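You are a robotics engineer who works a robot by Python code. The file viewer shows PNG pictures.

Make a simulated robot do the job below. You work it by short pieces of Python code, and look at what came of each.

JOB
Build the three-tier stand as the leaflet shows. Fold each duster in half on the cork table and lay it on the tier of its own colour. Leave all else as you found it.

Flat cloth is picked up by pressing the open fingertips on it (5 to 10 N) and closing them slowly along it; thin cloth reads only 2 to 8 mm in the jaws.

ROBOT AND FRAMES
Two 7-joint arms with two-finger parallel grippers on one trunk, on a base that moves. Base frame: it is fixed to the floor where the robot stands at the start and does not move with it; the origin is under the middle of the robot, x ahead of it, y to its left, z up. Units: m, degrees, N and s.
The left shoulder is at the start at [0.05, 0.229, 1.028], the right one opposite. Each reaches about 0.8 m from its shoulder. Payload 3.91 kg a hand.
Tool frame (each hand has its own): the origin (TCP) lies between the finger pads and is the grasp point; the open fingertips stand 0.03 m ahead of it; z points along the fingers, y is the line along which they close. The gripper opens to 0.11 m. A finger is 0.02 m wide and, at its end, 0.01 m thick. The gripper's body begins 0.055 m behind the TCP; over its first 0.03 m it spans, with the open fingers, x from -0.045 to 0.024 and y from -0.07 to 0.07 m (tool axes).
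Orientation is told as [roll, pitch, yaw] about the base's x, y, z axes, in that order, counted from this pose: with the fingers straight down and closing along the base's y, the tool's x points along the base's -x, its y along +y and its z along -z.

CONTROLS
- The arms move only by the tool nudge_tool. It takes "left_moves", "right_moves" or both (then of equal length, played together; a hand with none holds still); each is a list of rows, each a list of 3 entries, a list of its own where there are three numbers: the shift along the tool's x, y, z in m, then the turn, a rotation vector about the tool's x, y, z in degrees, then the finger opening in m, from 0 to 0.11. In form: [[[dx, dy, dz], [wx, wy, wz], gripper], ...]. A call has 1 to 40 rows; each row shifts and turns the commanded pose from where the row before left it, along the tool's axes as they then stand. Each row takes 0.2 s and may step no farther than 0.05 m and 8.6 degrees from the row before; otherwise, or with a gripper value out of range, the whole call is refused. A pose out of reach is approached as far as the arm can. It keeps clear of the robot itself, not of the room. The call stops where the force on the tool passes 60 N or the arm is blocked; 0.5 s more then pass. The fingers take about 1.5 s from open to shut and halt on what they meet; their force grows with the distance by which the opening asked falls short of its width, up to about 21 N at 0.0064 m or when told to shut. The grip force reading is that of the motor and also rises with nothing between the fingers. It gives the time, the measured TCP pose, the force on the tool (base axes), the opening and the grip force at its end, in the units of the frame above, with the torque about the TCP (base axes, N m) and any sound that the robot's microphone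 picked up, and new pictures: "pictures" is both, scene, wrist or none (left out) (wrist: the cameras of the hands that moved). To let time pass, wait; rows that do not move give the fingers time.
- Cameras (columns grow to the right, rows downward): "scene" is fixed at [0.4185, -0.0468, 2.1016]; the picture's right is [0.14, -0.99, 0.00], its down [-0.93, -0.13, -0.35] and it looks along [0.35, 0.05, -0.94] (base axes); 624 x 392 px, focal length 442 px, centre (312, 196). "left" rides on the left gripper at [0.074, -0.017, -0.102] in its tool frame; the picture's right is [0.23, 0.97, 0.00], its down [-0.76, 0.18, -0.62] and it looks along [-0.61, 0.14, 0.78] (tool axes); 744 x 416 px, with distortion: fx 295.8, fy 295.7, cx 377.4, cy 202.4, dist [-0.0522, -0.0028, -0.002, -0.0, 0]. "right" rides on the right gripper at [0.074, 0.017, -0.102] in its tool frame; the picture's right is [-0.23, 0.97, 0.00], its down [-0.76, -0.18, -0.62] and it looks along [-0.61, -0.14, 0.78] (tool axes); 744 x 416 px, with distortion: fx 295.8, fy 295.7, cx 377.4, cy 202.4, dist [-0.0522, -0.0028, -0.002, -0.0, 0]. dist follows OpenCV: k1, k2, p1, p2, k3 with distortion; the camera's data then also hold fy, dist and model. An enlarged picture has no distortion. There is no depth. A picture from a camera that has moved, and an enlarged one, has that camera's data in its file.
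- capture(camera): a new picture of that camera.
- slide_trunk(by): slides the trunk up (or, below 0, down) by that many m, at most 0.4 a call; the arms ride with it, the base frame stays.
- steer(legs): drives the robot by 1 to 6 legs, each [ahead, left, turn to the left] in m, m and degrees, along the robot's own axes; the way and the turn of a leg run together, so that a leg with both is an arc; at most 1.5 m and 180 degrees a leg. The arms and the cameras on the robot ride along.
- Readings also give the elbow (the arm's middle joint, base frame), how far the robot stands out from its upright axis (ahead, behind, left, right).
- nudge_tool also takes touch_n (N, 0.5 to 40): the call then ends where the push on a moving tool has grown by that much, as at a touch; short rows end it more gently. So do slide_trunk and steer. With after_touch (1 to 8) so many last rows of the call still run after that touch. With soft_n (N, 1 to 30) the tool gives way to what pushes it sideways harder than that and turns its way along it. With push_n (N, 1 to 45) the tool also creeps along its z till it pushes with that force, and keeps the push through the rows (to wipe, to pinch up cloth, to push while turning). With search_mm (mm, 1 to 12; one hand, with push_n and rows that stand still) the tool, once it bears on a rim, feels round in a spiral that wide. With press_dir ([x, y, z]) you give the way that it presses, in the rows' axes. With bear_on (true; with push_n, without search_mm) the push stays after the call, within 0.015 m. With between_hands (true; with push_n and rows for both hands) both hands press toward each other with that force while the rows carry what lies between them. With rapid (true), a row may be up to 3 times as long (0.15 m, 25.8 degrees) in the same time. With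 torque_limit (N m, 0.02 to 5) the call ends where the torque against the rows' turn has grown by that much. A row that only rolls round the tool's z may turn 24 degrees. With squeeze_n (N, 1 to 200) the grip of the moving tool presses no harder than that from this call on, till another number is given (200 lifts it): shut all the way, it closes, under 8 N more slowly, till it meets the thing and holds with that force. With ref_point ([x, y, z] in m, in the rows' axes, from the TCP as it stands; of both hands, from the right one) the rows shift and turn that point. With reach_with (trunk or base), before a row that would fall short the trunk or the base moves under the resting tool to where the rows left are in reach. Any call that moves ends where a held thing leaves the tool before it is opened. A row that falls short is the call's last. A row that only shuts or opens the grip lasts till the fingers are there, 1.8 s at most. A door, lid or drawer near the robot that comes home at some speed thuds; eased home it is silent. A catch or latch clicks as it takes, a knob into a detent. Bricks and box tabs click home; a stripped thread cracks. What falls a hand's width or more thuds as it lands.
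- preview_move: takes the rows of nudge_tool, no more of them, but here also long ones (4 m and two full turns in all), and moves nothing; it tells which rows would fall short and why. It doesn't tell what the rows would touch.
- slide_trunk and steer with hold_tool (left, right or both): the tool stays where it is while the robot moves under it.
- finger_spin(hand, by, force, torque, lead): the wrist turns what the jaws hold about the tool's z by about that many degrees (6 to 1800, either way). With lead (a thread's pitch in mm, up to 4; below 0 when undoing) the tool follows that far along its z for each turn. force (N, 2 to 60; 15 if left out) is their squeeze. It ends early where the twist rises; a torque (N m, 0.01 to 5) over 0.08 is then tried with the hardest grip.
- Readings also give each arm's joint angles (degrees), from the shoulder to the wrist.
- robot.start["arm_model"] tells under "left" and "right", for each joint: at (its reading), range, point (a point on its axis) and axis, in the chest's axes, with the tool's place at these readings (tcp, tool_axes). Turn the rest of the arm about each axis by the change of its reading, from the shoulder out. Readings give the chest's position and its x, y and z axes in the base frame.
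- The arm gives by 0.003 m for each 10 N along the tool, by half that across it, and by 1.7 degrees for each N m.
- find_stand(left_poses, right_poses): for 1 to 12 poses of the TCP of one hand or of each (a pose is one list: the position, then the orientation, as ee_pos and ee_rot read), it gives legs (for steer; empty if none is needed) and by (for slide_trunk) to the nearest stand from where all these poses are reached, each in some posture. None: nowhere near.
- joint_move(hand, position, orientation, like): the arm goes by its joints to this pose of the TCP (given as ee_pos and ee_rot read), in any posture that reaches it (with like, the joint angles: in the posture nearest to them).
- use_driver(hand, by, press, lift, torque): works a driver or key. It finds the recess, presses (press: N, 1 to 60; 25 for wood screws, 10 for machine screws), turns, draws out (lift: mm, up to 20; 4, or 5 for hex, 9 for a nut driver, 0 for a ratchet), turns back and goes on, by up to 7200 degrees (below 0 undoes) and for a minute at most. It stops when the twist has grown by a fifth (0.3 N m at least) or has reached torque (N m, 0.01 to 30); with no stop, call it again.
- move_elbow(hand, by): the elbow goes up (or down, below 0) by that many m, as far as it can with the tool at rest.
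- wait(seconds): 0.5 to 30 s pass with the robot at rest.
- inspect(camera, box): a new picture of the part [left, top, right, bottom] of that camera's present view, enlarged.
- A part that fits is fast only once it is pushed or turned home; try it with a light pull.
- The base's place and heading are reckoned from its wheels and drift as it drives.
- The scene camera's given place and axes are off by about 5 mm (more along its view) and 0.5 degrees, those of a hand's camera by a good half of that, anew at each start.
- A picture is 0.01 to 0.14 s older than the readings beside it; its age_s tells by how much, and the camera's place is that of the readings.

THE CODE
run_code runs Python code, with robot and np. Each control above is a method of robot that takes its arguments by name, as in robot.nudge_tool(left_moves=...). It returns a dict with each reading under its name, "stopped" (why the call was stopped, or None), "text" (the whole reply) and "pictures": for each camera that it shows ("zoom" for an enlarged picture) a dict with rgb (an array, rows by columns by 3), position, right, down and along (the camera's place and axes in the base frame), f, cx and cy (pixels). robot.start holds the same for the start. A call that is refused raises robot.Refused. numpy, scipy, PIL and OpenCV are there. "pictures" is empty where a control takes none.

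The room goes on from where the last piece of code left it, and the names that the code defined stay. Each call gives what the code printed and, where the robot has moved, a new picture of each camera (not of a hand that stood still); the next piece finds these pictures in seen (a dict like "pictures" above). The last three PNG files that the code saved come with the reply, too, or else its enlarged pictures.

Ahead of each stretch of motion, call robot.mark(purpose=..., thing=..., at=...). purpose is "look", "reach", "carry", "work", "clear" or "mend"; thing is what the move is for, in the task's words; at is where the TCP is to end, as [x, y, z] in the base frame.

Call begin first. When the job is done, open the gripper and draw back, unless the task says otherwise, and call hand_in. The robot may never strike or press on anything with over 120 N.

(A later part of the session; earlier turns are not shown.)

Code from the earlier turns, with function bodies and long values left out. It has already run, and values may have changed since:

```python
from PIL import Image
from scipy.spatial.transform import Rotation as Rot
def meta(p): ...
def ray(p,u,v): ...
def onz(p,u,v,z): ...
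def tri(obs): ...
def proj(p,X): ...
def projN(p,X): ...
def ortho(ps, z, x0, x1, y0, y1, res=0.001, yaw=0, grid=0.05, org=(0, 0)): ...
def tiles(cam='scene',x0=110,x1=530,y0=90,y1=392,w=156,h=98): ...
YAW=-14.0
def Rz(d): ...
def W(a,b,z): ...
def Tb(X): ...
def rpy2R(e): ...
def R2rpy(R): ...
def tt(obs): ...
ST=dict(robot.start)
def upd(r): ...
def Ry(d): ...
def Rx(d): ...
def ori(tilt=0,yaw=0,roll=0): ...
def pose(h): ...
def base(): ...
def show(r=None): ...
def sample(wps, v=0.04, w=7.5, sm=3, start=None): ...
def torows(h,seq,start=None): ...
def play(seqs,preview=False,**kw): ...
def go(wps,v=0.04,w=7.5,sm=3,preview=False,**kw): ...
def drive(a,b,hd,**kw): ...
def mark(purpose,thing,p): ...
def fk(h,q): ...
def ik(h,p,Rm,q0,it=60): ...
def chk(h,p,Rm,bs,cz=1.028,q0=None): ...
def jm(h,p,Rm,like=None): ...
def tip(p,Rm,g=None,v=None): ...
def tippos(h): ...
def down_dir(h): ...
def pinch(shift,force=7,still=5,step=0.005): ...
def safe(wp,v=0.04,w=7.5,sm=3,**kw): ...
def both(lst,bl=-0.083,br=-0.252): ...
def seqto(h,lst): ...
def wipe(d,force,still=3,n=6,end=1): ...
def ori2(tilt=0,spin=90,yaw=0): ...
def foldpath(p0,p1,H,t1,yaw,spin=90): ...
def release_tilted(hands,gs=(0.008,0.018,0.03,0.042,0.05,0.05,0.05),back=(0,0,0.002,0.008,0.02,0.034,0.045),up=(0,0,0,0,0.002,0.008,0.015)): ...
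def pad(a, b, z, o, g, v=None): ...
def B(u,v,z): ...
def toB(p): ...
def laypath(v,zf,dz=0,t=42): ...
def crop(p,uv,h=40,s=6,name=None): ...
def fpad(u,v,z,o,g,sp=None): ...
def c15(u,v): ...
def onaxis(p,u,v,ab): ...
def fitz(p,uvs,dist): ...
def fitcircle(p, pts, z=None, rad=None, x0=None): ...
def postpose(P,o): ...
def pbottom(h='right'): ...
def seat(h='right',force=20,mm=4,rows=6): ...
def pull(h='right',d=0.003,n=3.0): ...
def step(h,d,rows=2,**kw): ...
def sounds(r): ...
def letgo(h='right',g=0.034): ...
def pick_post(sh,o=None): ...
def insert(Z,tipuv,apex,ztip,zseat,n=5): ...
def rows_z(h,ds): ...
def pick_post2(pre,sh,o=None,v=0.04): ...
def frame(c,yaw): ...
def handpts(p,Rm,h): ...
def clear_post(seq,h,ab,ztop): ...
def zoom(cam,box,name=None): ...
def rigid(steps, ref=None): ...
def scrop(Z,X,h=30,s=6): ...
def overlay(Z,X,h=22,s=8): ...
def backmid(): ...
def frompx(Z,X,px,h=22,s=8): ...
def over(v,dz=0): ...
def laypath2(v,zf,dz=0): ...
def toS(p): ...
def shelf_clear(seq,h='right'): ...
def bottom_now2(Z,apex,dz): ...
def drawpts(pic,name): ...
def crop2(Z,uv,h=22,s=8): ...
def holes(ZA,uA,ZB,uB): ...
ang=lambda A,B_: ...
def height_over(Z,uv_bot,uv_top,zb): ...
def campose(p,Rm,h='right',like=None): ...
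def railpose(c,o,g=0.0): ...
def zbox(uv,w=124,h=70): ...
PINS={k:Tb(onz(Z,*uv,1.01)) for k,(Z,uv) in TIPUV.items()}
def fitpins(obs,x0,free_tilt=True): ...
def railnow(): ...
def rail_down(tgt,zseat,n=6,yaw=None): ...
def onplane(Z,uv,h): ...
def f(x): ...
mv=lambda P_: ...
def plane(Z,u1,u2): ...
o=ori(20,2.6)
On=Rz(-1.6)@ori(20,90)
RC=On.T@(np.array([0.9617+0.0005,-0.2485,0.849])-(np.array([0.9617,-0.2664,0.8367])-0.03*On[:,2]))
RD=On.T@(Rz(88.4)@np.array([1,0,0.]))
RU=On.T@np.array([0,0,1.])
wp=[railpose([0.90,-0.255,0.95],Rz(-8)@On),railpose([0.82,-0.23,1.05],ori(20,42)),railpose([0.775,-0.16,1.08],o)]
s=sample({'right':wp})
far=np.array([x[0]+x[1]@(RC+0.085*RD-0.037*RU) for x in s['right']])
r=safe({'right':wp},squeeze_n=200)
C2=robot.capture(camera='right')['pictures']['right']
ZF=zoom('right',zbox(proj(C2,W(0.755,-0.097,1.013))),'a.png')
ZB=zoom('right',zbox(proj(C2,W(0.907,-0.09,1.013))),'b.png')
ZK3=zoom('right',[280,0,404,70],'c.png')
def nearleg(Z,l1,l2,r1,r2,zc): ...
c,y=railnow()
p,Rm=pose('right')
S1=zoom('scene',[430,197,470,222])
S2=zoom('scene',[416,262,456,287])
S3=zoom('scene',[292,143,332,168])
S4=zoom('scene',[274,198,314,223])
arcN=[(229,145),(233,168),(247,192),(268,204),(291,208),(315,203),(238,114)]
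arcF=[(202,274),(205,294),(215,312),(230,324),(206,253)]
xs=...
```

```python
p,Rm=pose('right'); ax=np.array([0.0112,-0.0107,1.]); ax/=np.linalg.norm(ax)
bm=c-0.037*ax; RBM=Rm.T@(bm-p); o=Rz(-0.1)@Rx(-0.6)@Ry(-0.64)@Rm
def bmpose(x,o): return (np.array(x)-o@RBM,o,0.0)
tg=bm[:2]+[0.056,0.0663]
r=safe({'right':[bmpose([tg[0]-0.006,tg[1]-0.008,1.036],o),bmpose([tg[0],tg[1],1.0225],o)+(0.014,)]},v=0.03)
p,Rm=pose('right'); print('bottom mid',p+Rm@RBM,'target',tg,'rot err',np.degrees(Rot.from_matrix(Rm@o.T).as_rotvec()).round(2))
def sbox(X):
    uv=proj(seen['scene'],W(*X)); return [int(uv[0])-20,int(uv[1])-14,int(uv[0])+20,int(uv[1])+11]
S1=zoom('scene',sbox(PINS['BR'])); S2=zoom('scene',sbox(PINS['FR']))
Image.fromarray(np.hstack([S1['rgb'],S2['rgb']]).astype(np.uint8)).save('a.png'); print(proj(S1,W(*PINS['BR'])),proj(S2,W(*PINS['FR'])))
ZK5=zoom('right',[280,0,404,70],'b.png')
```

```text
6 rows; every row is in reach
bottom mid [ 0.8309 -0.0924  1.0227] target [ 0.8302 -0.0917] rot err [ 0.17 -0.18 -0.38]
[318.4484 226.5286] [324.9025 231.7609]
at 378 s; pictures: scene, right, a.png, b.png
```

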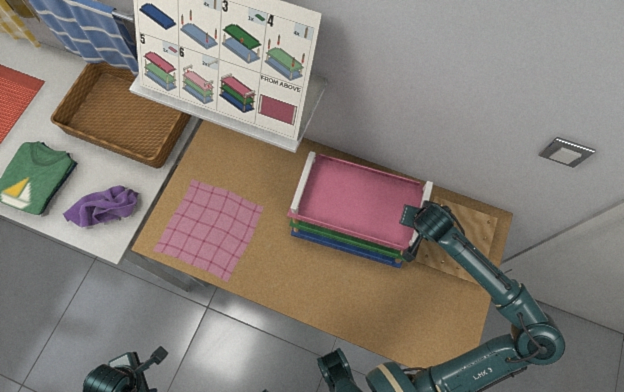

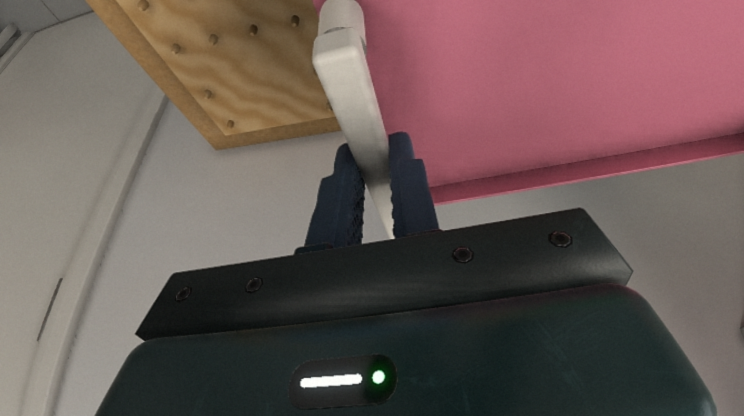

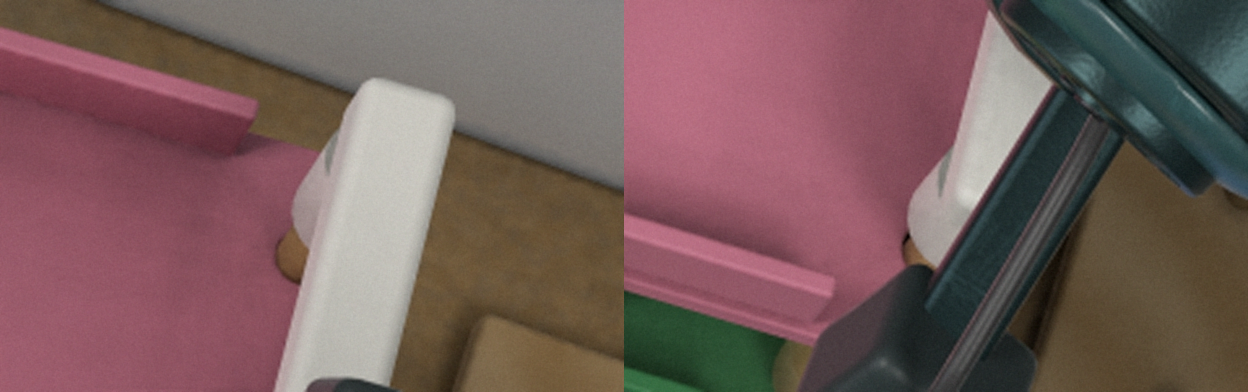

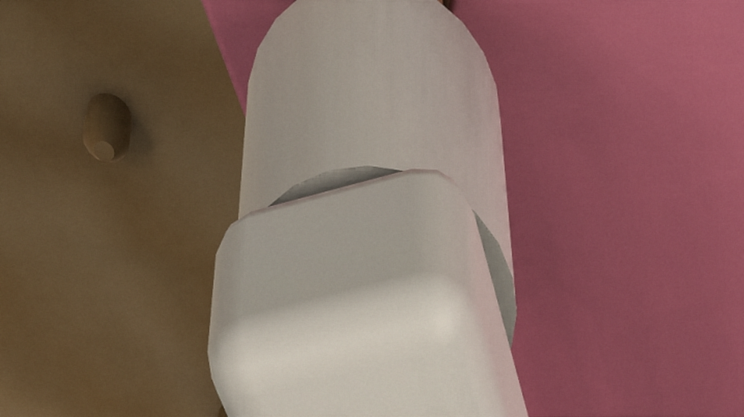

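```python
arcN=[(907-624,218),(911-624,239),(920-624,254),(935-624,267),(913-624,192)]; arcF=[(292,208),(296,229),(308,248),(297,187)]
for zb in(1.014,1.017,1.020):
    xn,e1=fitcircle(S2,arcN,z=zb,rad=0.009,x0=[0.774,-0.073,0.009]); xf,e2=fitcircle(S1,arcF,z=zb,rad=0.009,x0=[0.925,-0.06,0.009])
    print(zb,'len',np.linalg.norm(xn[:2]-xf[:2]),'shift near',Rz(-2.3)[:2,:2]@(PINS['FR'][:2]-xn[:2]),'far',Rz(-2.3)[:2,:2]@(PINS['BR'][:2]-xf[:2]),round(e1,4),round(e2,4))
```

```text
1.014 len 0.15281169398945882 shift near [-0.0011  0.0011] far [-0.0019  0.0031] 0.0001 0.0001
1.017 len 0.15238684336713898 shift near [-0.0002  0.0007] far [-0.0005  0.0027] 0.0001 0.0001
1.02 len 0.1519619864437887 shift near [0.0008 0.0003] far [0.0009 0.0024] 0.0001 0.0001
at 378 s; pictures: none, as the robot has not moved
```

```python
p,Rm=pose('right'); bm=p+Rm@RBM; o=Rz(0.55)@Rm; t2=bm[:2]+[-0.0005,0.0013]
zs=bm[2]-np.array([0.001,0.003,0.006,0.009,0.012,0.015,0.018,0.021,0.024,0.027])
r=play({'right':[bmpose([t2[0],t2[1],z_],o) for z_ in zs]},touch_n=8)
p,Rm=pose('right'); print('bottom mid',p+Rm@RBM,'went down',bm[2]-(p+Rm@RBM)[2],'F',Tb(ST['right_ft_force']).round(1),'T',Tb(ST['right_torque']).round(2),r['stopped'],sounds(r))
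S1=zoom('scene',sbox(PINS['BR'])); S2=zoom('scene',sbox(PINS['FR']))
Image.fromarray(np.hstack([S1['rgb'],S2['rgb']]).astype(np.uint8)).save('a.png'); ZK5=zoom('right',[280,0,404,70],'b.png')
```

```text
bottom mid [ 0.83   -0.091   1.0056] went down 0.017050383320709628 F [-0.   0.2  0. ] T [ 0.01 -0.1   0.04] stopped in row 10 (right hand): the force on the tool changed by as much as was asked; the commanded pose now lies on the row's line, as far along as the tool got []
at 380 s; pictures: scene, right, a.png, b.png
```

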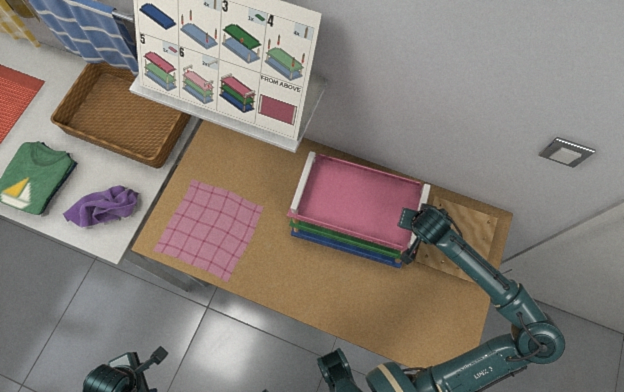

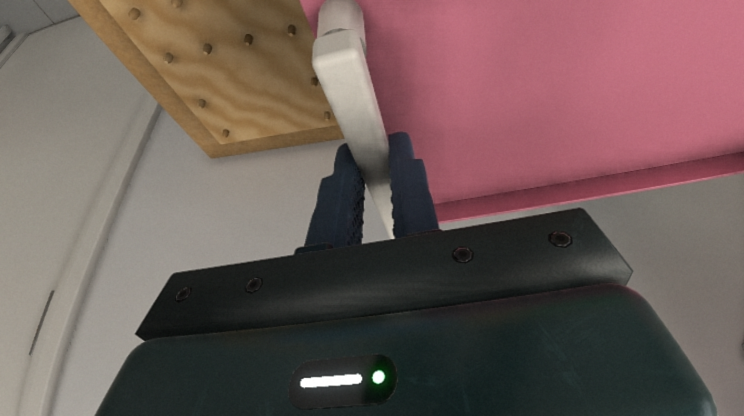

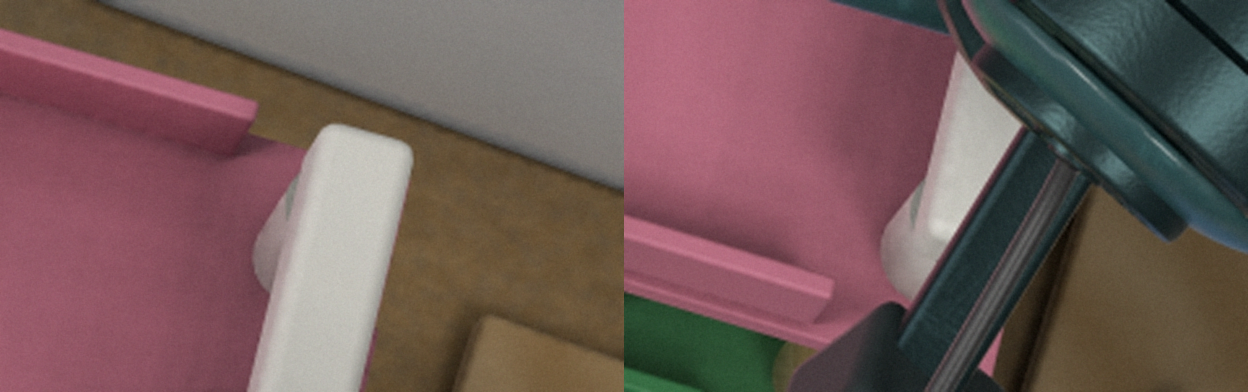

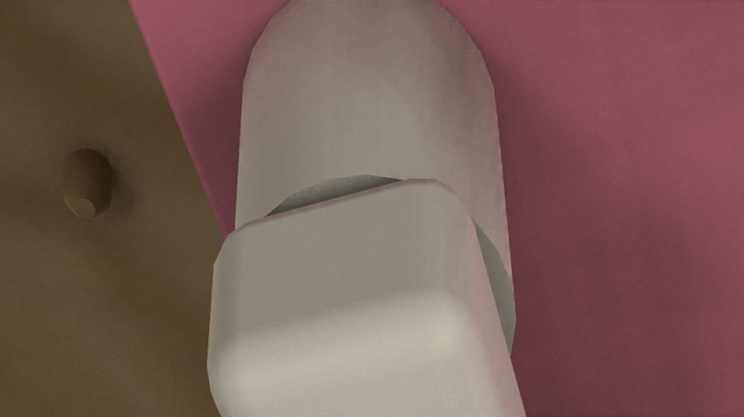

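```python
import linecache
ks=[k for k in linecache.cache if not k.endswith('.py') or 'site-packages' not in k and 'lib/python' not in k]
print(len(ks),ks[:3],ks[-3:])
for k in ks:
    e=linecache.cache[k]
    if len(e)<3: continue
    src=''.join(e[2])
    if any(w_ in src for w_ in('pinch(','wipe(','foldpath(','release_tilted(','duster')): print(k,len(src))
```

```text
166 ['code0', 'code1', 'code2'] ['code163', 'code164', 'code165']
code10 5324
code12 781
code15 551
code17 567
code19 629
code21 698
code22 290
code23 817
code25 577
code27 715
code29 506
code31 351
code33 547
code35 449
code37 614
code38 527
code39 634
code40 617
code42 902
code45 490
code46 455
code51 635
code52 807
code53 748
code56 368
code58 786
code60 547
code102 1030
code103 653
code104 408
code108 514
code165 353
at 380 s; pictures: none, as the robot has not moved
```

```python
mark('clear','rail',[0.62,0.05,1.08])
r=letgo(g=0.03); p,Rm=pose('right')
r=safe({'right':[(p+[-0.008,0,0.032],Rm,0.03,0.02),(np.array([0.72,-0.04,1.10]),ori(20,30),0.04),(np.array([0.60,0.08,1.06]),ori(12,70),0.05)]},w=8.2)
mark('reach','pink duster',[0.645,0.385,0.834])
r=drive(0.15,0.44,0); show(r)
PS=tiles(x0=130,x1=450,y0=135,y1=300)
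im=ortho(PS,0.80,0.48,0.84,0.32,0.68,res=0.0004,yaw=YAW,grid=0.02); Image.fromarray(im).save('a.png')
ZS=zoom('scene',[270,135,450,280],'b.png')
```

```text
12 rows; every row is in reach
t 388.6 stopped: None
left p [0.5188 0.6987 1.0505] rpy [-0.7  0.3 87.4] w 0.0442 grip 0.1 F [-0.2  0.4 -0.1] T [-0.04 -0.03  0.01] q [143.8, 55.8, -114.9, 110.4, -56.4, 99.5, -41.6] elb [0.319 0.917 1.177]
right p [0.5234 0.2313 1.0591] rpy [ -0.1 -11.9  21.4] w 0.051 grip 0.1 F [ 0.  -0.2 -0.2] T [0.03 0.01 0.  ] q [-14.8, 135.2, 42.3, 115.8, 132.0, -76.3, 27.2] elb [0.275 0.005 1.247]
base [0.151 0.441 0.1  ] chest z 1.0289
at 389 s; pictures: scene, right, left, a.png, b.png
```

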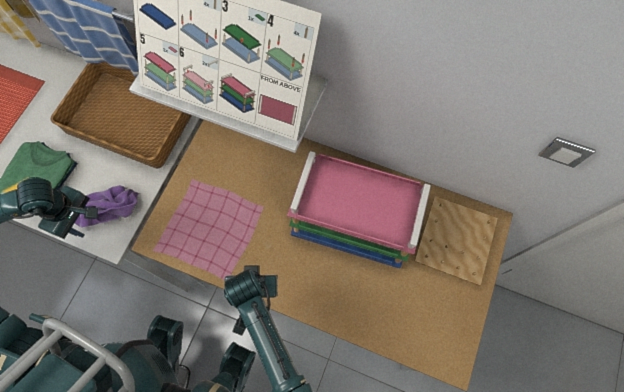

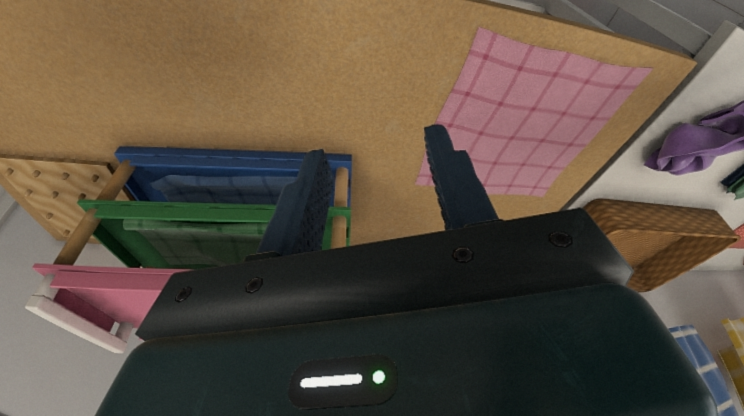

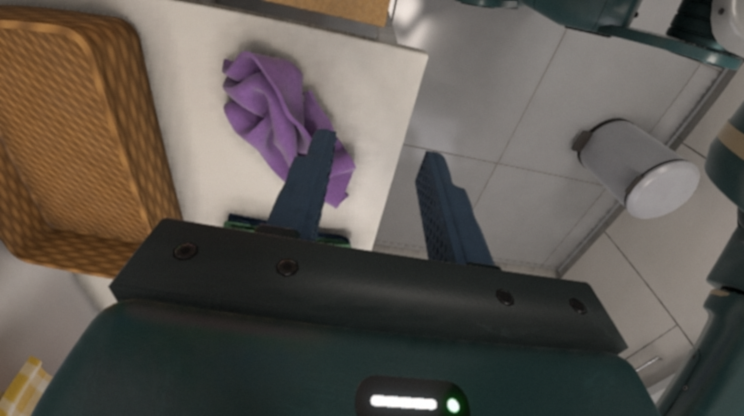

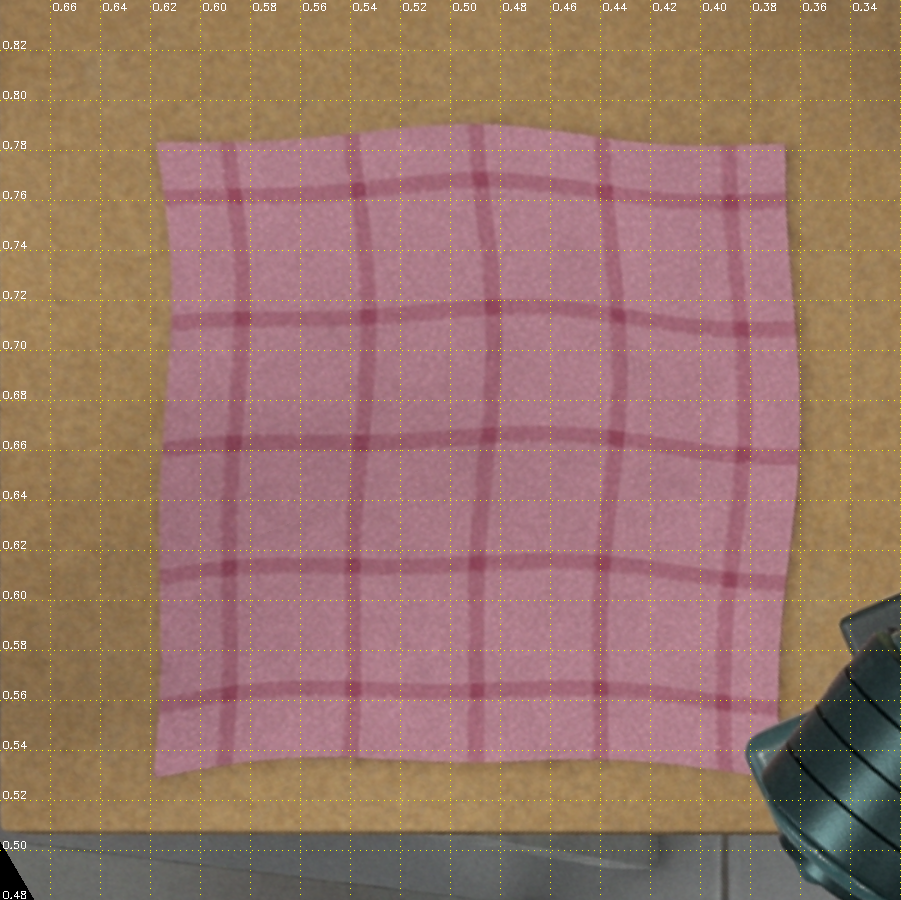

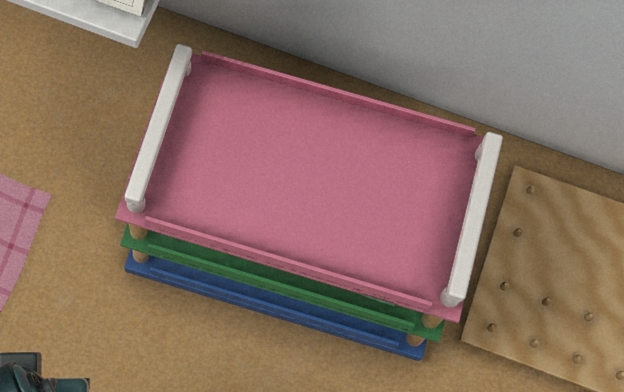

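```python
CR=seen['right']
for nm,uv in(('FR',(478,27)),('FL',(652,69)),('BL',(546,196)),('BR',(416,184)),('table corner',(696,64))): print(nm,Tb(onz(CR,*uv,0.802)))
o=ori2(0,90,0)
wp={'left':[tip((0.61,0.60,0.93),o,0.052),tip((0.645,0.565,0.84),o,0.052,0.03)],'right':[tip((0.60,0.35,0.94),ori2(4,65,0),0.052),tip((0.645,0.385,0.84),o,0.052,0.03)]}
s=sample(wp,w=8.2); play(s,preview=True)
bs=base()
q=chk('right',[0.645,0.385,0.834],o,bs); q=chk('right',tip((0.58,0.385,0.82),ori2(42,90,0))[0],ori2(42,90,0),bs,q0=q)
q=chk('right',[0.645,0.385,0.834],o,bs,q0=[92,20,-81,80,85,-97,-54])
print([j['range'] for j in robot.start['arm_model']['right']['joints']] if 'joints' in robot.start['arm_model']['right'] else robot.start['arm_model']['right'])
```

```text
FR [0.5291 0.3551 0.802 ]
FL [0.537 0.603 0.802]
BL [0.7861 0.6017 0.802 ]
BR [0.7792 0.3479 0.802 ]
table corner [0.5181 0.6631 0.802 ]
12 rows; right hand would fall short: row 7, 8, 9, 10, 11 (row 7: joint 1, 2 at its end (1 is at the shoulder); short by 0.024 m and 6.0 degrees; another posture of the arm reaches the last pose; with reach_with the robot looks for a place from which the rows are in reach)
right [0.645 0.385 0.834] err 0.1263 q [-66. 147.  64.  90. 109. -70. -26.] elb [0.45 0.06 1.13] wr [0.66 0.27 1.08]
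right [0.56  0.385 0.842] err 0.0936 q [-66. 147.  63. 132.  50. -81.  30.] elb [0.45 0.06 1.13] wr [0.46 0.34 1.02]
right [0.645 0.385 0.834] err 0.0000 q [ 91.  21. -92.  85.  91. -88. -25.] elb [0.5  0.12 1.03] wr [0.65 0.38 1.02]
{'at': [-9.27, 121.79, 24.28, 116.73, 123.43, -86.43, 34.87], 'range': [[-66.0, 170.0], [-23.0, 147.0], [-147.0, 147.0], [2.0, 144.0], [-164.0, 164.0], [-115.0, 115.0], [-172.0, 172.0]], 'point': [[0.05, -0.1646, 0.0], [0.05, -0.229, 0.0], [0.0579, -0.3081, 0.0483], [0.0954, -0.4882, 0.1651], [0.1838, -0.4461, 0.1707], [0.3502, -0.3287, 0.1591], [0.3506, -0.3287, 0.1041]], 'axis': [[0.0, -1.0, 0.0], [-0.9869, 0.0, 0.1611], [0.0849, -0.85, 0.5199], [-0.2809, 0.4802, 0.831], [0.8156, 0.5758, -0.057], [0.5769, -0.8168, 0.004], [0.0065, -0.0002, -1.0]], 'slides': [False, False, False, False, False, False, False], 'tcp': [0.3515, -0.3287, -0.0309], 'tool_axes': [[-1.0, -0.0063, -0.0065], [-0.0063, 1.0, -0.0003], [0.0065, -0.0002, -1.0]]}
at 389 s; pictures: scene
```

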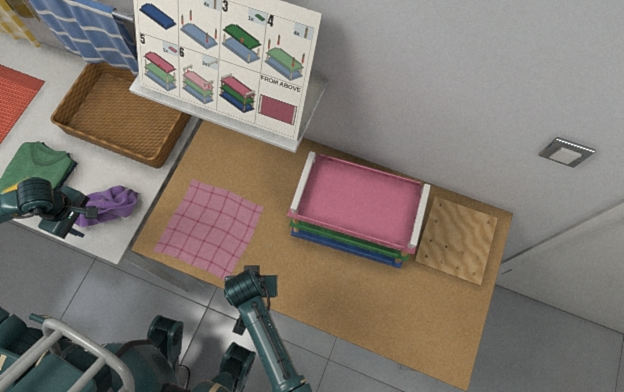

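```python
bs=base(); o=ori2(0,90,0)
q0=np.array(ST['right_joint angles'],float)
for goal in([0.62,0.385,0.95],[0.60,0.36,1.0]):
    q1=chk('right',goal,o,bs,q0=[105,25,-85,90,100,-100,-35])
    Rc=Rz(bs[2]); c_=np.array([bs[0],bs[1],1.028])
    for t in np.linspace(0,1,9):
        f_=fk('right',q0+(q1-q0)*t); pts=f_[2]@Rc.T+c_
        print('  %.2f'%t,'tcp',(Rc@f_[0]+c_).round(3),'z',(Rc@f_[1][:,2]).round(2),'elb',pts[3].round(2),'wr',pts[5].round(2))
```

```text
right [0.62  0.385 0.95 ] err 0.0000 q [108.  21. -94.  88. 107. -93. -23.] elb [0.48 0.12 1.12] wr [0.62 0.38 1.14]
  0.00 tcp [0.523 0.23  1.058] z [ 0.19  0.07 -0.98] elb [0.27 0.   1.25] wr [0.49 0.22 1.24]
  0.12 tcp [0.531 0.131 1.074] z [ 0.29  0.19 -0.94] elb [ 0.22 -0.05  1.19] wr [0.48 0.1  1.25]
  0.25 tcp [0.531 0.068 1.051] z [ 0.34  0.34 -0.88] elb [ 0.2  -0.08  1.12] wr [0.47 0.   1.22]
  0.38 tcp [0.547 0.058 1.005] z [ 0.31  0.51 -0.8 ] elb [ 0.21 -0.1   1.05] wr [ 0.49 -0.04  1.16]
  0.50 tcp [0.576 0.101 0.965] z [ 0.21  0.64 -0.74] elb [ 0.27 -0.09  0.99] wr [ 0.54 -0.02  1.1 ]
  0.62 tcp [0.605 0.18  0.945] z [ 0.05  0.68 -0.73] elb [ 0.34 -0.06  0.97] wr [0.59 0.05 1.08]
  0.75 tcp [0.618 0.271 0.942] z [-0.09  0.59 -0.8 ] elb [ 0.41 -0.01  0.99] wr [0.64 0.16 1.09]
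  0.88 tcp [0.618 0.345 0.944] z [-0.13  0.35 -0.93] elb [0.46 0.05 1.04] wr [0.64 0.28 1.12]
  1.00 tcp [0.62  0.385 0.95 ] z [-0.  0. -1.] elb [0.48 0.12 1.12] wr [0.62 0.38 1.14]
right [0.6  0.36 1.  ] err 0.0000 q [115.  26. -94.  91. 113. -97. -24.] elb [0.46 0.1  1.15] wr [0.6  0.36 1.19]
  0.00 tcp [0.523 0.23  1.058] z [ 0.19  0.07 -0.98] elb [0.27 0.   1.25] wr [0.49 0.22 1.24]
  0.12 tcp [0.526 0.134 1.078] z [ 0.29  0.18 -0.94] elb [ 0.22 -0.05  1.2 ] wr [0.47 0.1  1.26]
  0.25 tcp [0.523 0.074 1.061] z [ 0.34  0.34 -0.88] elb [ 0.19 -0.08  1.13] wr [0.46 0.01 1.23]
  0.38 tcp [0.535 0.064 1.024] z [ 0.31  0.51 -0.8 ] elb [ 0.21 -0.1   1.06] wr [ 0.48 -0.03  1.18]
  0.50 tcp [0.562 0.102 0.993] z [ 0.21  0.65 -0.73] elb [ 0.26 -0.09  1.  ] wr [ 0.52 -0.02  1.13]
  0.62 tcp [0.588 0.175 0.98 ] z [ 0.06  0.68 -0.73] elb [ 0.33 -0.07  0.99] wr [0.58 0.04 1.12]
  0.75 tcp [0.6   0.257 0.983] z [-0.08  0.59 -0.81] elb [ 0.4  -0.03  1.01] wr [0.62 0.15 1.14]
  0.88 tcp [0.599 0.324 0.99 ] z [-0.11  0.35 -0.93] elb [0.45 0.03 1.07] wr [0.62 0.26 1.17]
  1.00 tcp [0.6  0.36 1.  ] z [ 0. -0. -1.] elb [0.46 0.1  1.15] wr [0.6  0.36 1.19]
at 389 s; pictures: none, as the robot has not moved
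```

```python
o=ori2(0,90,0)
r=upd(robot.joint_move(hand='right',position=[float(x) for x in W(0.62,0.385,0.97)],orientation=[float(x) for x in R2rpy(Rz(YAW)@o)],like=[110,23,-94,89,109,-95,-23])); show(r)
```

```text
Traceback (most recent call last):
  File "code173", line 3, in <module>
    r=upd(robot.joint_move(hand='right',position=[float(x) for x in W(0.62,0.385,0.97)],orientation=[float(x) for x in R2rpy(Rz(YAW)@o)],like=[110,23,-94,89,109,-95,-23])); show(r)
          ~~~~~~~~~~~~~~~~^^^^^^^^^^^^^^^^^^^^^^^^^^^^^^^^^^^^^^^^^^^^^^^^^^^^^^^^^^^^^^^^^^^^^^^^^^^^^^^^^^^^^^^^^^^^^^^^^^^^^^^^^^^^^^^^^^^^^^^^^^^^^^^^^^^^^^^^^^^^^^^^
Refused: it found no way there; nothing moved
at 389 s; pictures: scene
```

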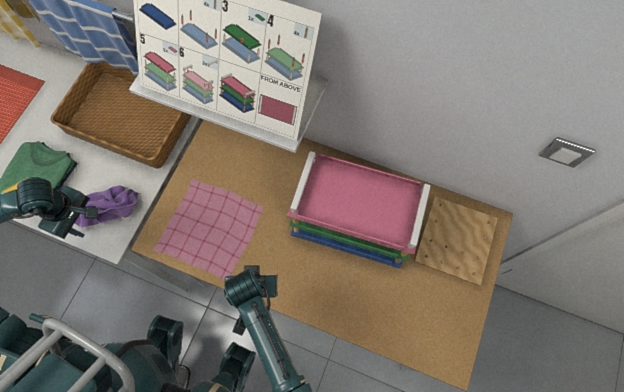

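```python
def pathdev(q0,q1):
    P=np.array([Rc@fk('right',q0+(q1-q0)*t)[0]+c_ for t in np.linspace(0,1,21)]); A,B_=P[0],P[-1]; d=B_-A
    t=np.clip((P-A)@d/(d@d),0,1); return np.linalg.norm(P-(A+t[:,None]*d),axis=1).max().round(3),(min(A[2],B_[2])-P[:,2].min()).round(3),P[:,0].max().round(3),P[:,1].min().round(3)
for goal in([0.62,0.385,0.97],[0.60,0.36,0.90],[0.58,0.30,0.92],[0.56,0.25,0.95],[0.56,0.2,0.95]):
    for qq in([110,23,-94,89,109,-95,-23],[60,40,-50,100,80,-95,-20],[30,50,-30,100,50,-95,-20]):
        q1=chk('right',goal,o,bs,q0=qq); print('     dev,sink,max a,min b',pathdev(q0,q1))
```

```text
right [0.62  0.385 0.97 ] err 0.0000 q [111.  21. -95.  86. 110. -94. -24.] elb [0.48 0.12 1.13] wr [0.62 0.38 1.16]
     dev,sink,max a,min b (np.float64(0.179), np.float64(0.014), np.float64(0.62), np.float64(0.056))
right [0.62  0.385 0.97 ] err 0.0000 q [107.  21. -90.  86. 106. -97. -23.] elb [0.48 0.12 1.12] wr [0.62 0.38 1.16]
     dev,sink,max a,min b (np.float64(0.183), np.float64(0.018), np.float64(0.621), np.float64(0.052))
right [0.62  0.385 0.97 ] err 0.0000 q [106.  21. -88.  86. 105. -98. -23.] elb [0.49 0.12 1.11] wr [0.62 0.38 1.16]
     dev,sink,max a,min b (np.float64(0.184), np.float64(0.019), np.float64(0.622), np.float64(0.051))
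right [0.6  0.36 0.9 ] err 0.0000 q [104.  28. -97.  98. 102. -88. -20.] elb [0.48 0.09 1.09] wr [0.6  0.36 1.09]
     dev,sink,max a,min b (np.float64(0.178), np.float64(0.0), np.float64(0.6), np.float64(0.063))
right [0.6  0.36 0.9 ] err 0.0000 q [ 98.  28. -89.  98.  98. -94. -19.] elb [0.48 0.08 1.07] wr [0.6  0.36 1.09]
     dev,sink,max a,min b (np.float64(0.184), np.float64(0.001), np.float64(0.6), np.float64(0.058))
right [0.6  0.36 0.9 ] err 0.0000 q [ 96.  28. -87.  98.  96. -95. -19.] elb [0.48 0.08 1.06] wr [0.6  0.36 1.09]
     dev,sink,max a,min b (np.float64(0.186), np.float64(0.001), np.float64(0.6), np.float64(0.057))
right [0.58 0.3  0.92] err 0.0000 q [108.  39. -97. 106. 104. -91. -23.] elb [0.44 0.03 1.1 ] wr [0.58 0.3  1.11]
     dev,sink,max a,min b (np.float64(0.172), np.float64(0.001), np.float64(0.58), np.float64(0.067))
right [0.58 0.3  0.92] err 0.0000 q [101.  39. -88. 106. 100. -96. -22.] elb [0.45 0.03 1.08] wr [0.58 0.3  1.11]
     dev,sink,max a,min b (np.float64(0.176), np.float64(0.002), np.float64(0.58), np.float64(0.064))
right [0.58 0.3  0.92] err 0.0000 q [ 99.  39. -87. 106. 100. -97. -22.] elb [0.45 0.03 1.07] wr [0.58 0.3  1.11]
     dev,sink,max a,min b (np.float64(0.177), np.float64(0.002), np.float64(0.58), np.float64(0.063))
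right [0.56 0.25 0.95] err 0.0000 q [113.  48. -96. 111. 108. -94. -27.] elb [ 0.41 -0.01  1.11] wr [0.56 0.25 1.14]
     dev,sink,max a,min b (np.float64(0.169), np.float64(0.004), np.float64(0.56), np.float64(0.067))
right [0.56 0.25 0.95] err 0.0000 q [105.  49. -88. 111. 105. -99. -26.] elb [ 0.41 -0.01  1.09] wr [0.56 0.25 1.14]
     dev,sink,max a,min b (np.float64(0.172), np.float64(0.005), np.float64(0.56), np.float64(0.065))
right [0.56 0.25 0.95] err 0.0000 q [ 104.   49.  -86.  111.  104. -100.  -26.] elb [ 0.41 -0.01  1.08] wr [0.56 0.25 1.14]
     dev,sink,max a,min b (np.float64(0.172), np.float64(0.006), np.float64(0.56), np.float64(0.065))
right [0.56 0.2  0.95] err 0.0000 q [113.  56. -97. 112. 106. -97. -34.] elb [ 0.38 -0.03  1.1 ] wr [0.56 0.2  1.14]
     dev,sink,max a,min b (np.float64(0.164), np.float64(0.007), np.float64(0.56), np.float64(0.056))
right [0.56 0.2  0.95] err 0.0000 q [ 104.   56.  -86.  112.  103. -102.  -33.] elb [ 0.38 -0.04  1.07] wr [0.56 0.2  1.14]
     dev,sink,max a,min b (np.float64(0.165), np.float64(0.007), np.float64(0.56), np.float64(0.054))
right [0.56 0.2  0.95] err 0.0000 q [ 103.   56.  -84.  112.  103. -102.  -33.] elb [ 0.39 -0.03  1.07] wr [0.56 0.2  1.14]
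     dev,sink,max a,min b (np.float64(0.166), np.float64(0.007), np.float64(0.56), np.float64(0.054))
at 389 s; pictures: none, as the robot has not moved
```

```python
done=False
for goal,lk in(([0.64,0.385,0.90],[100,18,-95,85,100,-88,-25]),([0.60,0.36,0.92],[108,28,-100,97,105,-87,-21]),([0.58,0.30,0.94],[114,39,-102,105,108,-88,-24]),([0.56,0.25,0.97],[118,48,-100,110,110,-93,-28]),([0.56,0.2,0.97],[118,56,-100,111,108,-96,-35])):
    try:
        r=upd(robot.joint_move(hand='right',position=[float(x) for x in W(*goal)],orientation=[float(x) for x in R2rpy(Rz(YAW)@o)],like=lk)); print('went to',goal); show(r); done=True; break
    except robot.Refused as e: print(goal,e)
```

```text
[0.64, 0.385, 0.9] it found no way there; nothing moved
[0.6, 0.36, 0.92] it found no way there; nothing moved
went to [0.58, 0.3, 0.94]
t 393.4 stopped: None
left p [0.5191 0.6987 1.0505] rpy [-0.7  0.3 87.4] w 0.0442 grip 0.0 F [-0.1  0.4  0.2] T [-0.04 -0.03  0.  ] q [144.5, 55.6, -115.6, 110.3, -56.1, 99.3, -41.9] elb [0.319 0.917 1.178]
right p [0.5803 0.2998 0.9403] rpy [ 0.1 -0.3 90. ] w 0.051 grip 0.0 F [-0.2 -0.4 -0.2] T [ 0.05 -0.02 -0.01] q [113.1, 38.8, -100.0, 105.4, 108.6, -89.6, -24.9] elb [0.438 0.035 1.125]
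base [0.151 0.441 0.1  ] chest z 1.0281
at 393 s; pictures: scene, right
```

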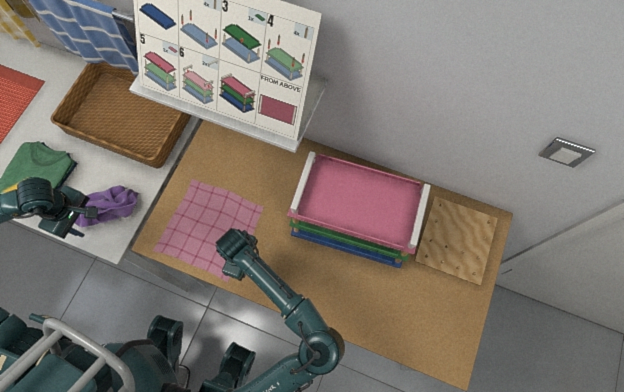

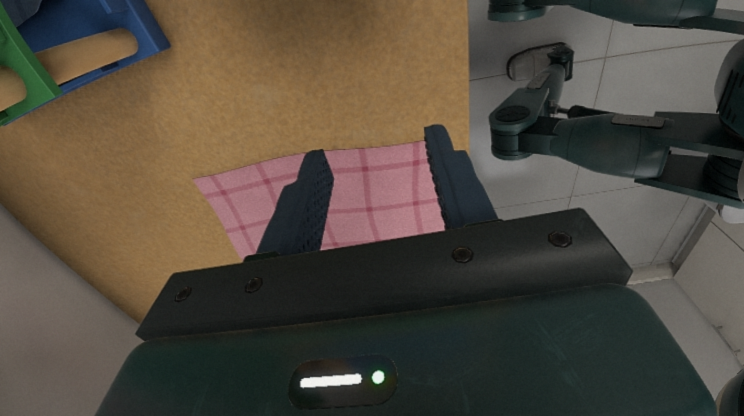

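```python
CR=seen['right']
Za=zoom('right',[185,130,315,203],'a.png'); Zb=zoom('right',[318,115,448,188],'b.png')
im=ortho([CR,Za,Zb],0.801,0.50,0.82,0.32,0.48,res=0.0004,yaw=YAW,grid=0.02); Image.fromarray(im).save('c.png')
```

```text
at 393 s; pictures: a.png, b.png, c.png
```

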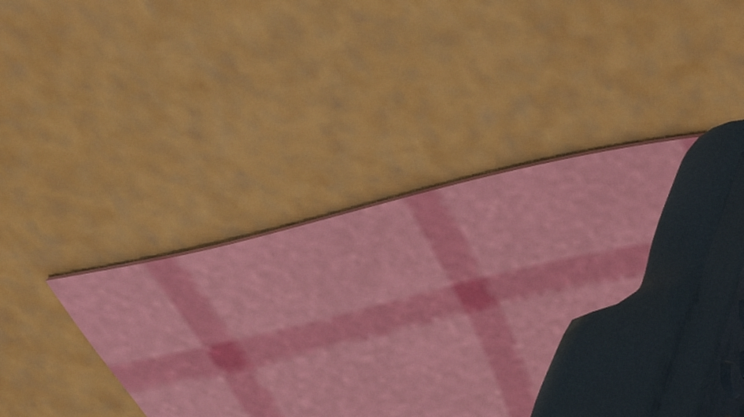

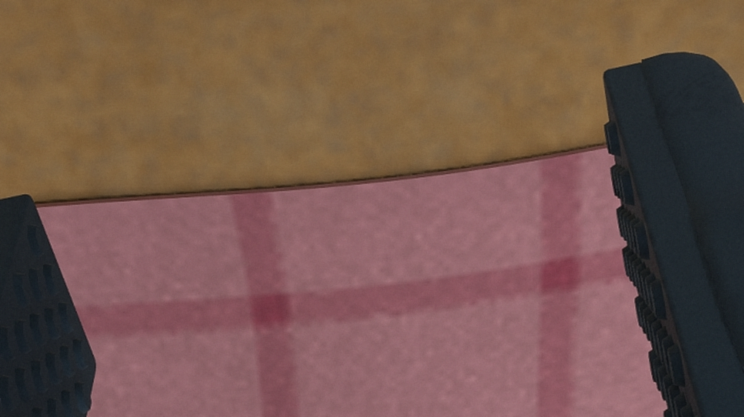

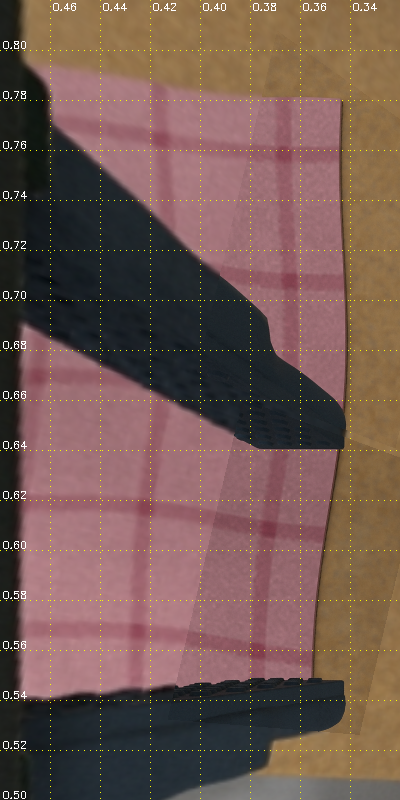

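```python
o=ori2(0,90,-2)
wp={'left':[tip((0.63,0.585,0.91),o,0.052),tip((0.665,0.563,0.828),o,0.052,0.028)],'right':[tip((0.64,0.365,0.875),o,0.052),tip((0.658,0.385,0.828),o,0.052,0.028)]}
r=safe(wp); show(r)
CR=robot.capture(camera='right')['pictures']['right']; CL=robot.capture(camera='left')['pictures']['left']
im=np.hstack([ortho([CL],0.803,0.50,0.82,0.48,0.64,res=0.0004,yaw=YAW,grid=0.02),ortho([CR],0.801,0.50,0.82,0.32,0.48,res=0.0004,yaw=YAW,grid=0.02)]); Image.fromarray(im).save('a.png')
```

```text
11 rows; every row is in reach
t 395.9 stopped: None
left p [0.6647 0.5635 0.8574] rpy [ 0.   0.  87.8] w 0.0516 grip 0.0 F [-0.3  0.   0.1] T [ 0.01 -0.06  0.01] q [111.8, 24.0, -119.2, 85.2, -67.6, 73.1, -39.6] elb [0.474 0.782 1.127]
right p [0.6577 0.3853 0.8574] rpy [ 0.1  0.2 88. ] w 0.051 grip 0.2 F [-0.1 -0.3  0. ] T [ 0.05 -0.02 -0.01] q [101.4, 18.3, -103.3, 81.5, 102.3, -82.5, -26.9] elb [0.497 0.134 1.084]
base [0.151 0.441 0.1  ] chest z 1.0286
  > left joints allow a turn about the tool's z of: [130.0, -220.0]
  > right joints allow a turn about the tool's z of: [210.0, -140.0]
at 396 s; pictures: scene, right, left, a.png
```

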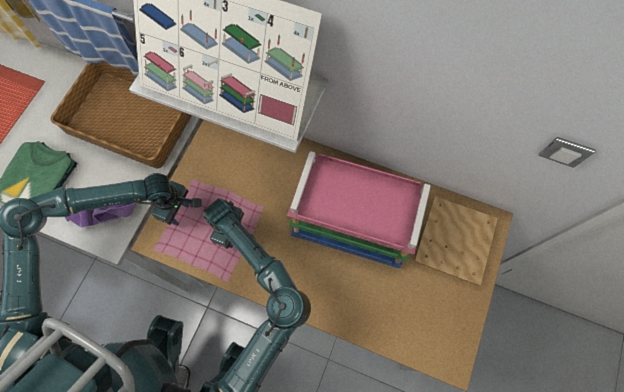

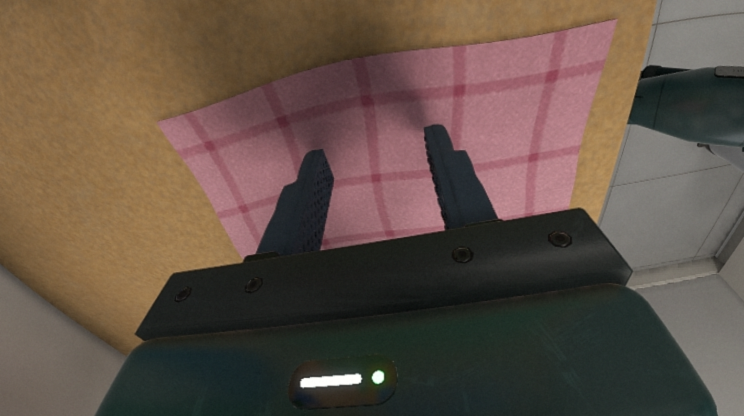

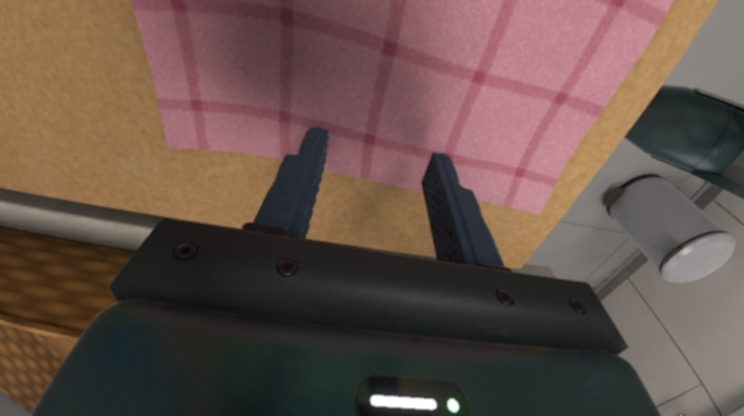

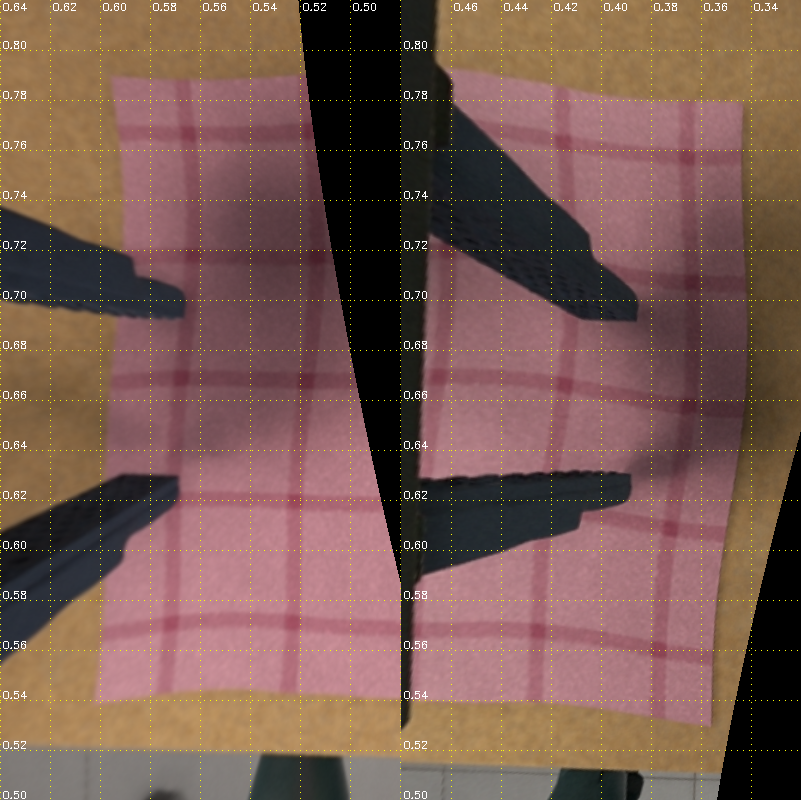

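```python
wp={'left':[tip((0.666,0.563,0.817),o,0.052),tip((0.666,0.563,0.8085),o,0.052)],'right':[tip((0.657,0.377,0.818),o,0.052),tip((0.657,0.377,0.8095),o,0.052)]}
r=safe(wp,v=0.015,sm=2)
mark('work','pink duster',(0.59,0.47,0.845))
r=pinch({'left':(0,0,0),'right':(0,0,0)},force=7,still=4,step=0.0052); show(r); print(tippos('left'),tippos('right'))
zoom('left',[290,80,470,182],'a.png'); zoom('right',[280,50,480,162],'b.png')
CR=robot.capture(camera='right')['pictures']['right']; CL=robot.capture(camera='left')['pictures']['left']
im=np.hstack([ortho([CL],0.803,0.50,0.82,0.48,0.64,res=0.0004,yaw=YAW,grid=0.02),ortho([CR],0.801,0.50,0.82,0.32,0.48,res=0.0004,yaw=YAW,grid=0.02)]); Image.fromarray(im).save('c.png')
```

```text
3 rows; every row is in reach
t 405.5 stopped: None
left p [0.6662 0.562  0.8324] rpy [-0.2  0.2 88.4] w 0.0044 grip 3.4 F [ 0.6 -0.9  6.1] T [ 0.01 -0.04  0.  ] q [109.6, 23.2, -121.0, 84.7, -68.7, 69.8, -38.9] elb [0.479 0.778 1.118]
right p [0.6573 0.3771 0.8348] rpy [-0.2 -0.1 88. ] w 0.0044 grip 3.0 F [-1.7  0.6  8.7] T [-0.    0.05 -0.02] q [98.9, 19.8, -104.0, 82.8, 99.8, -80.2, -26.8] elb [0.497 0.127 1.071]
base [0.151 0.441 0.1  ] chest z 1.0296
  > left joints allow a turn about the tool's z of: [130.0, -220.0]
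  > right joints allow a turn about the tool's z of: [200.0, -140.0]
[0.6663 0.5619 0.8024] [0.6574 0.3772 0.8048]
at 406 s; pictures: scene, right, left, a.png, b.png, c.png
```

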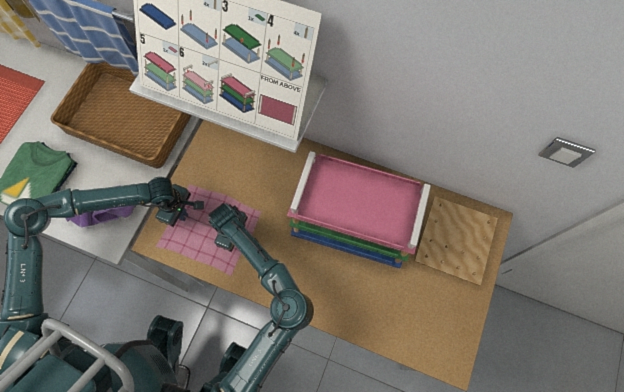

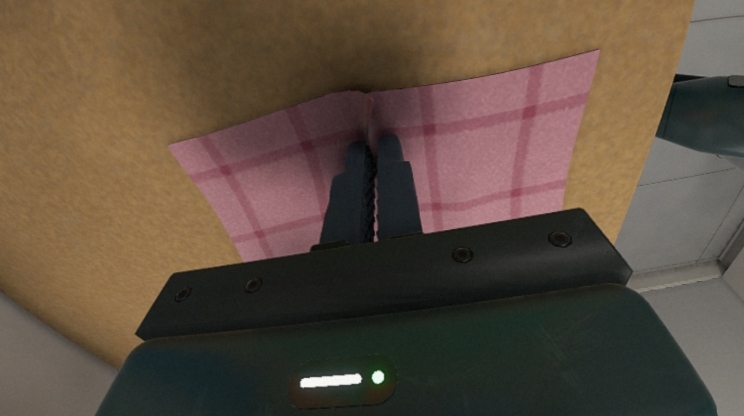

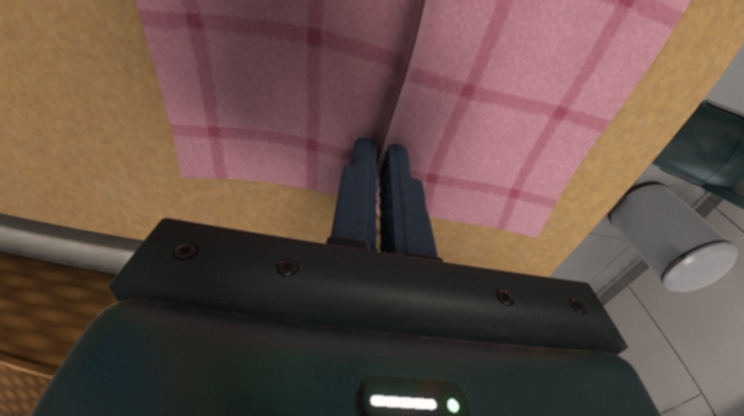

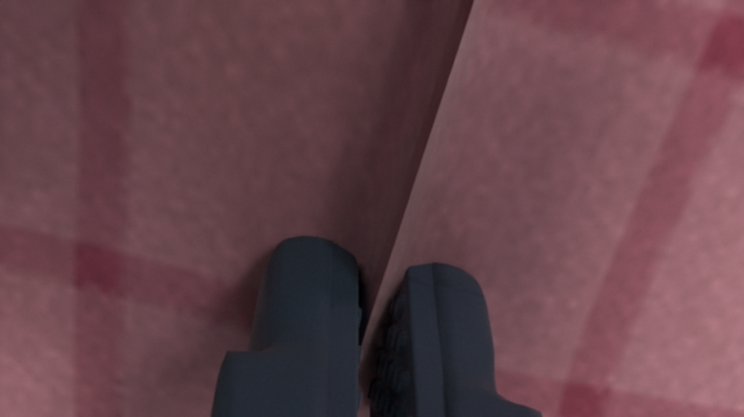

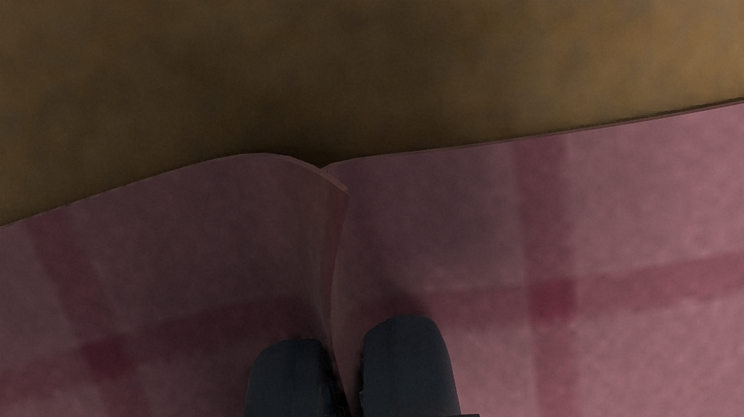

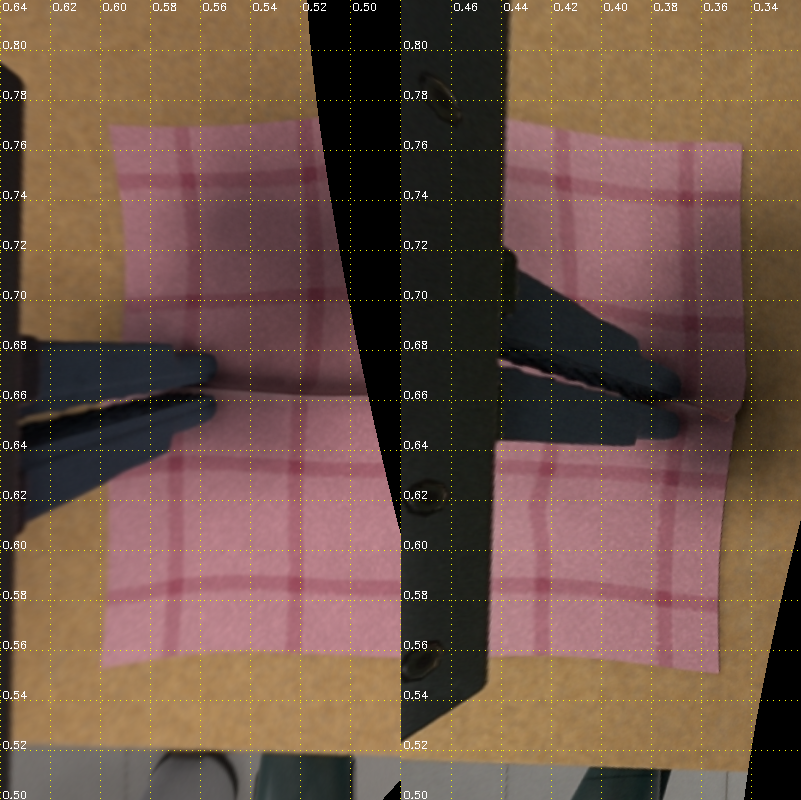

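```python
def two(lst,bl=0.563,br=0.377,yaw=-2,g=0.0,da=-0.008,dz=0.0015):
    return {'left':[tip((x[0],bl,x[1]),ori2(x[2],90,yaw),g,*x[3:]) for x in lst],'right':[tip((x[0]+da,br,x[1]+dz),ori2(x[2],90,yaw),g,*x[3:]) for x in lst]}
r=safe(two([(0.667,0.82,0,0.012),(0.682,0.87,8),(0.703,0.915,22)]),v=0.018); show(r); print(tippos('left'),tippos('right'))
zoom('right',[250,0,570,200],'a.png'); zoom('left',[250,0,570,200],'b.png')
```

```text
9 rows; every row is in reach
t 407.8 stopped: None
left p [0.6923 0.5634 0.9397] rpy [-21.6  -0.2  87.9] w 0.0022 grip 21.0 F [ 0.  -0.2 -0.2] T [-0.01  0.01 -0.01] q [123.7, 27.3, -120.2, 94.7, -79.9, 64.5, -29.9] elb [0.442 0.798 1.178]
right p [0.684  0.3775 0.9396] rpy [-22.    0.2  87.8] w 0.0022 grip 21.0 F [-0.   0.6 -0.3] T [-0.03  0.01 -0.03] q [111.6, 22.4, -102.6, 92.1, 88.7, -78.3, -18.1] elb [0.477 0.114 1.133]
base [0.151 0.441 0.1  ] chest z 1.0289
  > left joints allow a turn about the tool's z of: [140.0, -210.0]
  > right joints allow a turn about the tool's z of: [190.0, -150.0]
[0.7033 0.5631 0.9118] [0.6952 0.377  0.9118]
at 408 s; pictures: scene, right, left, a.png, b.png
```

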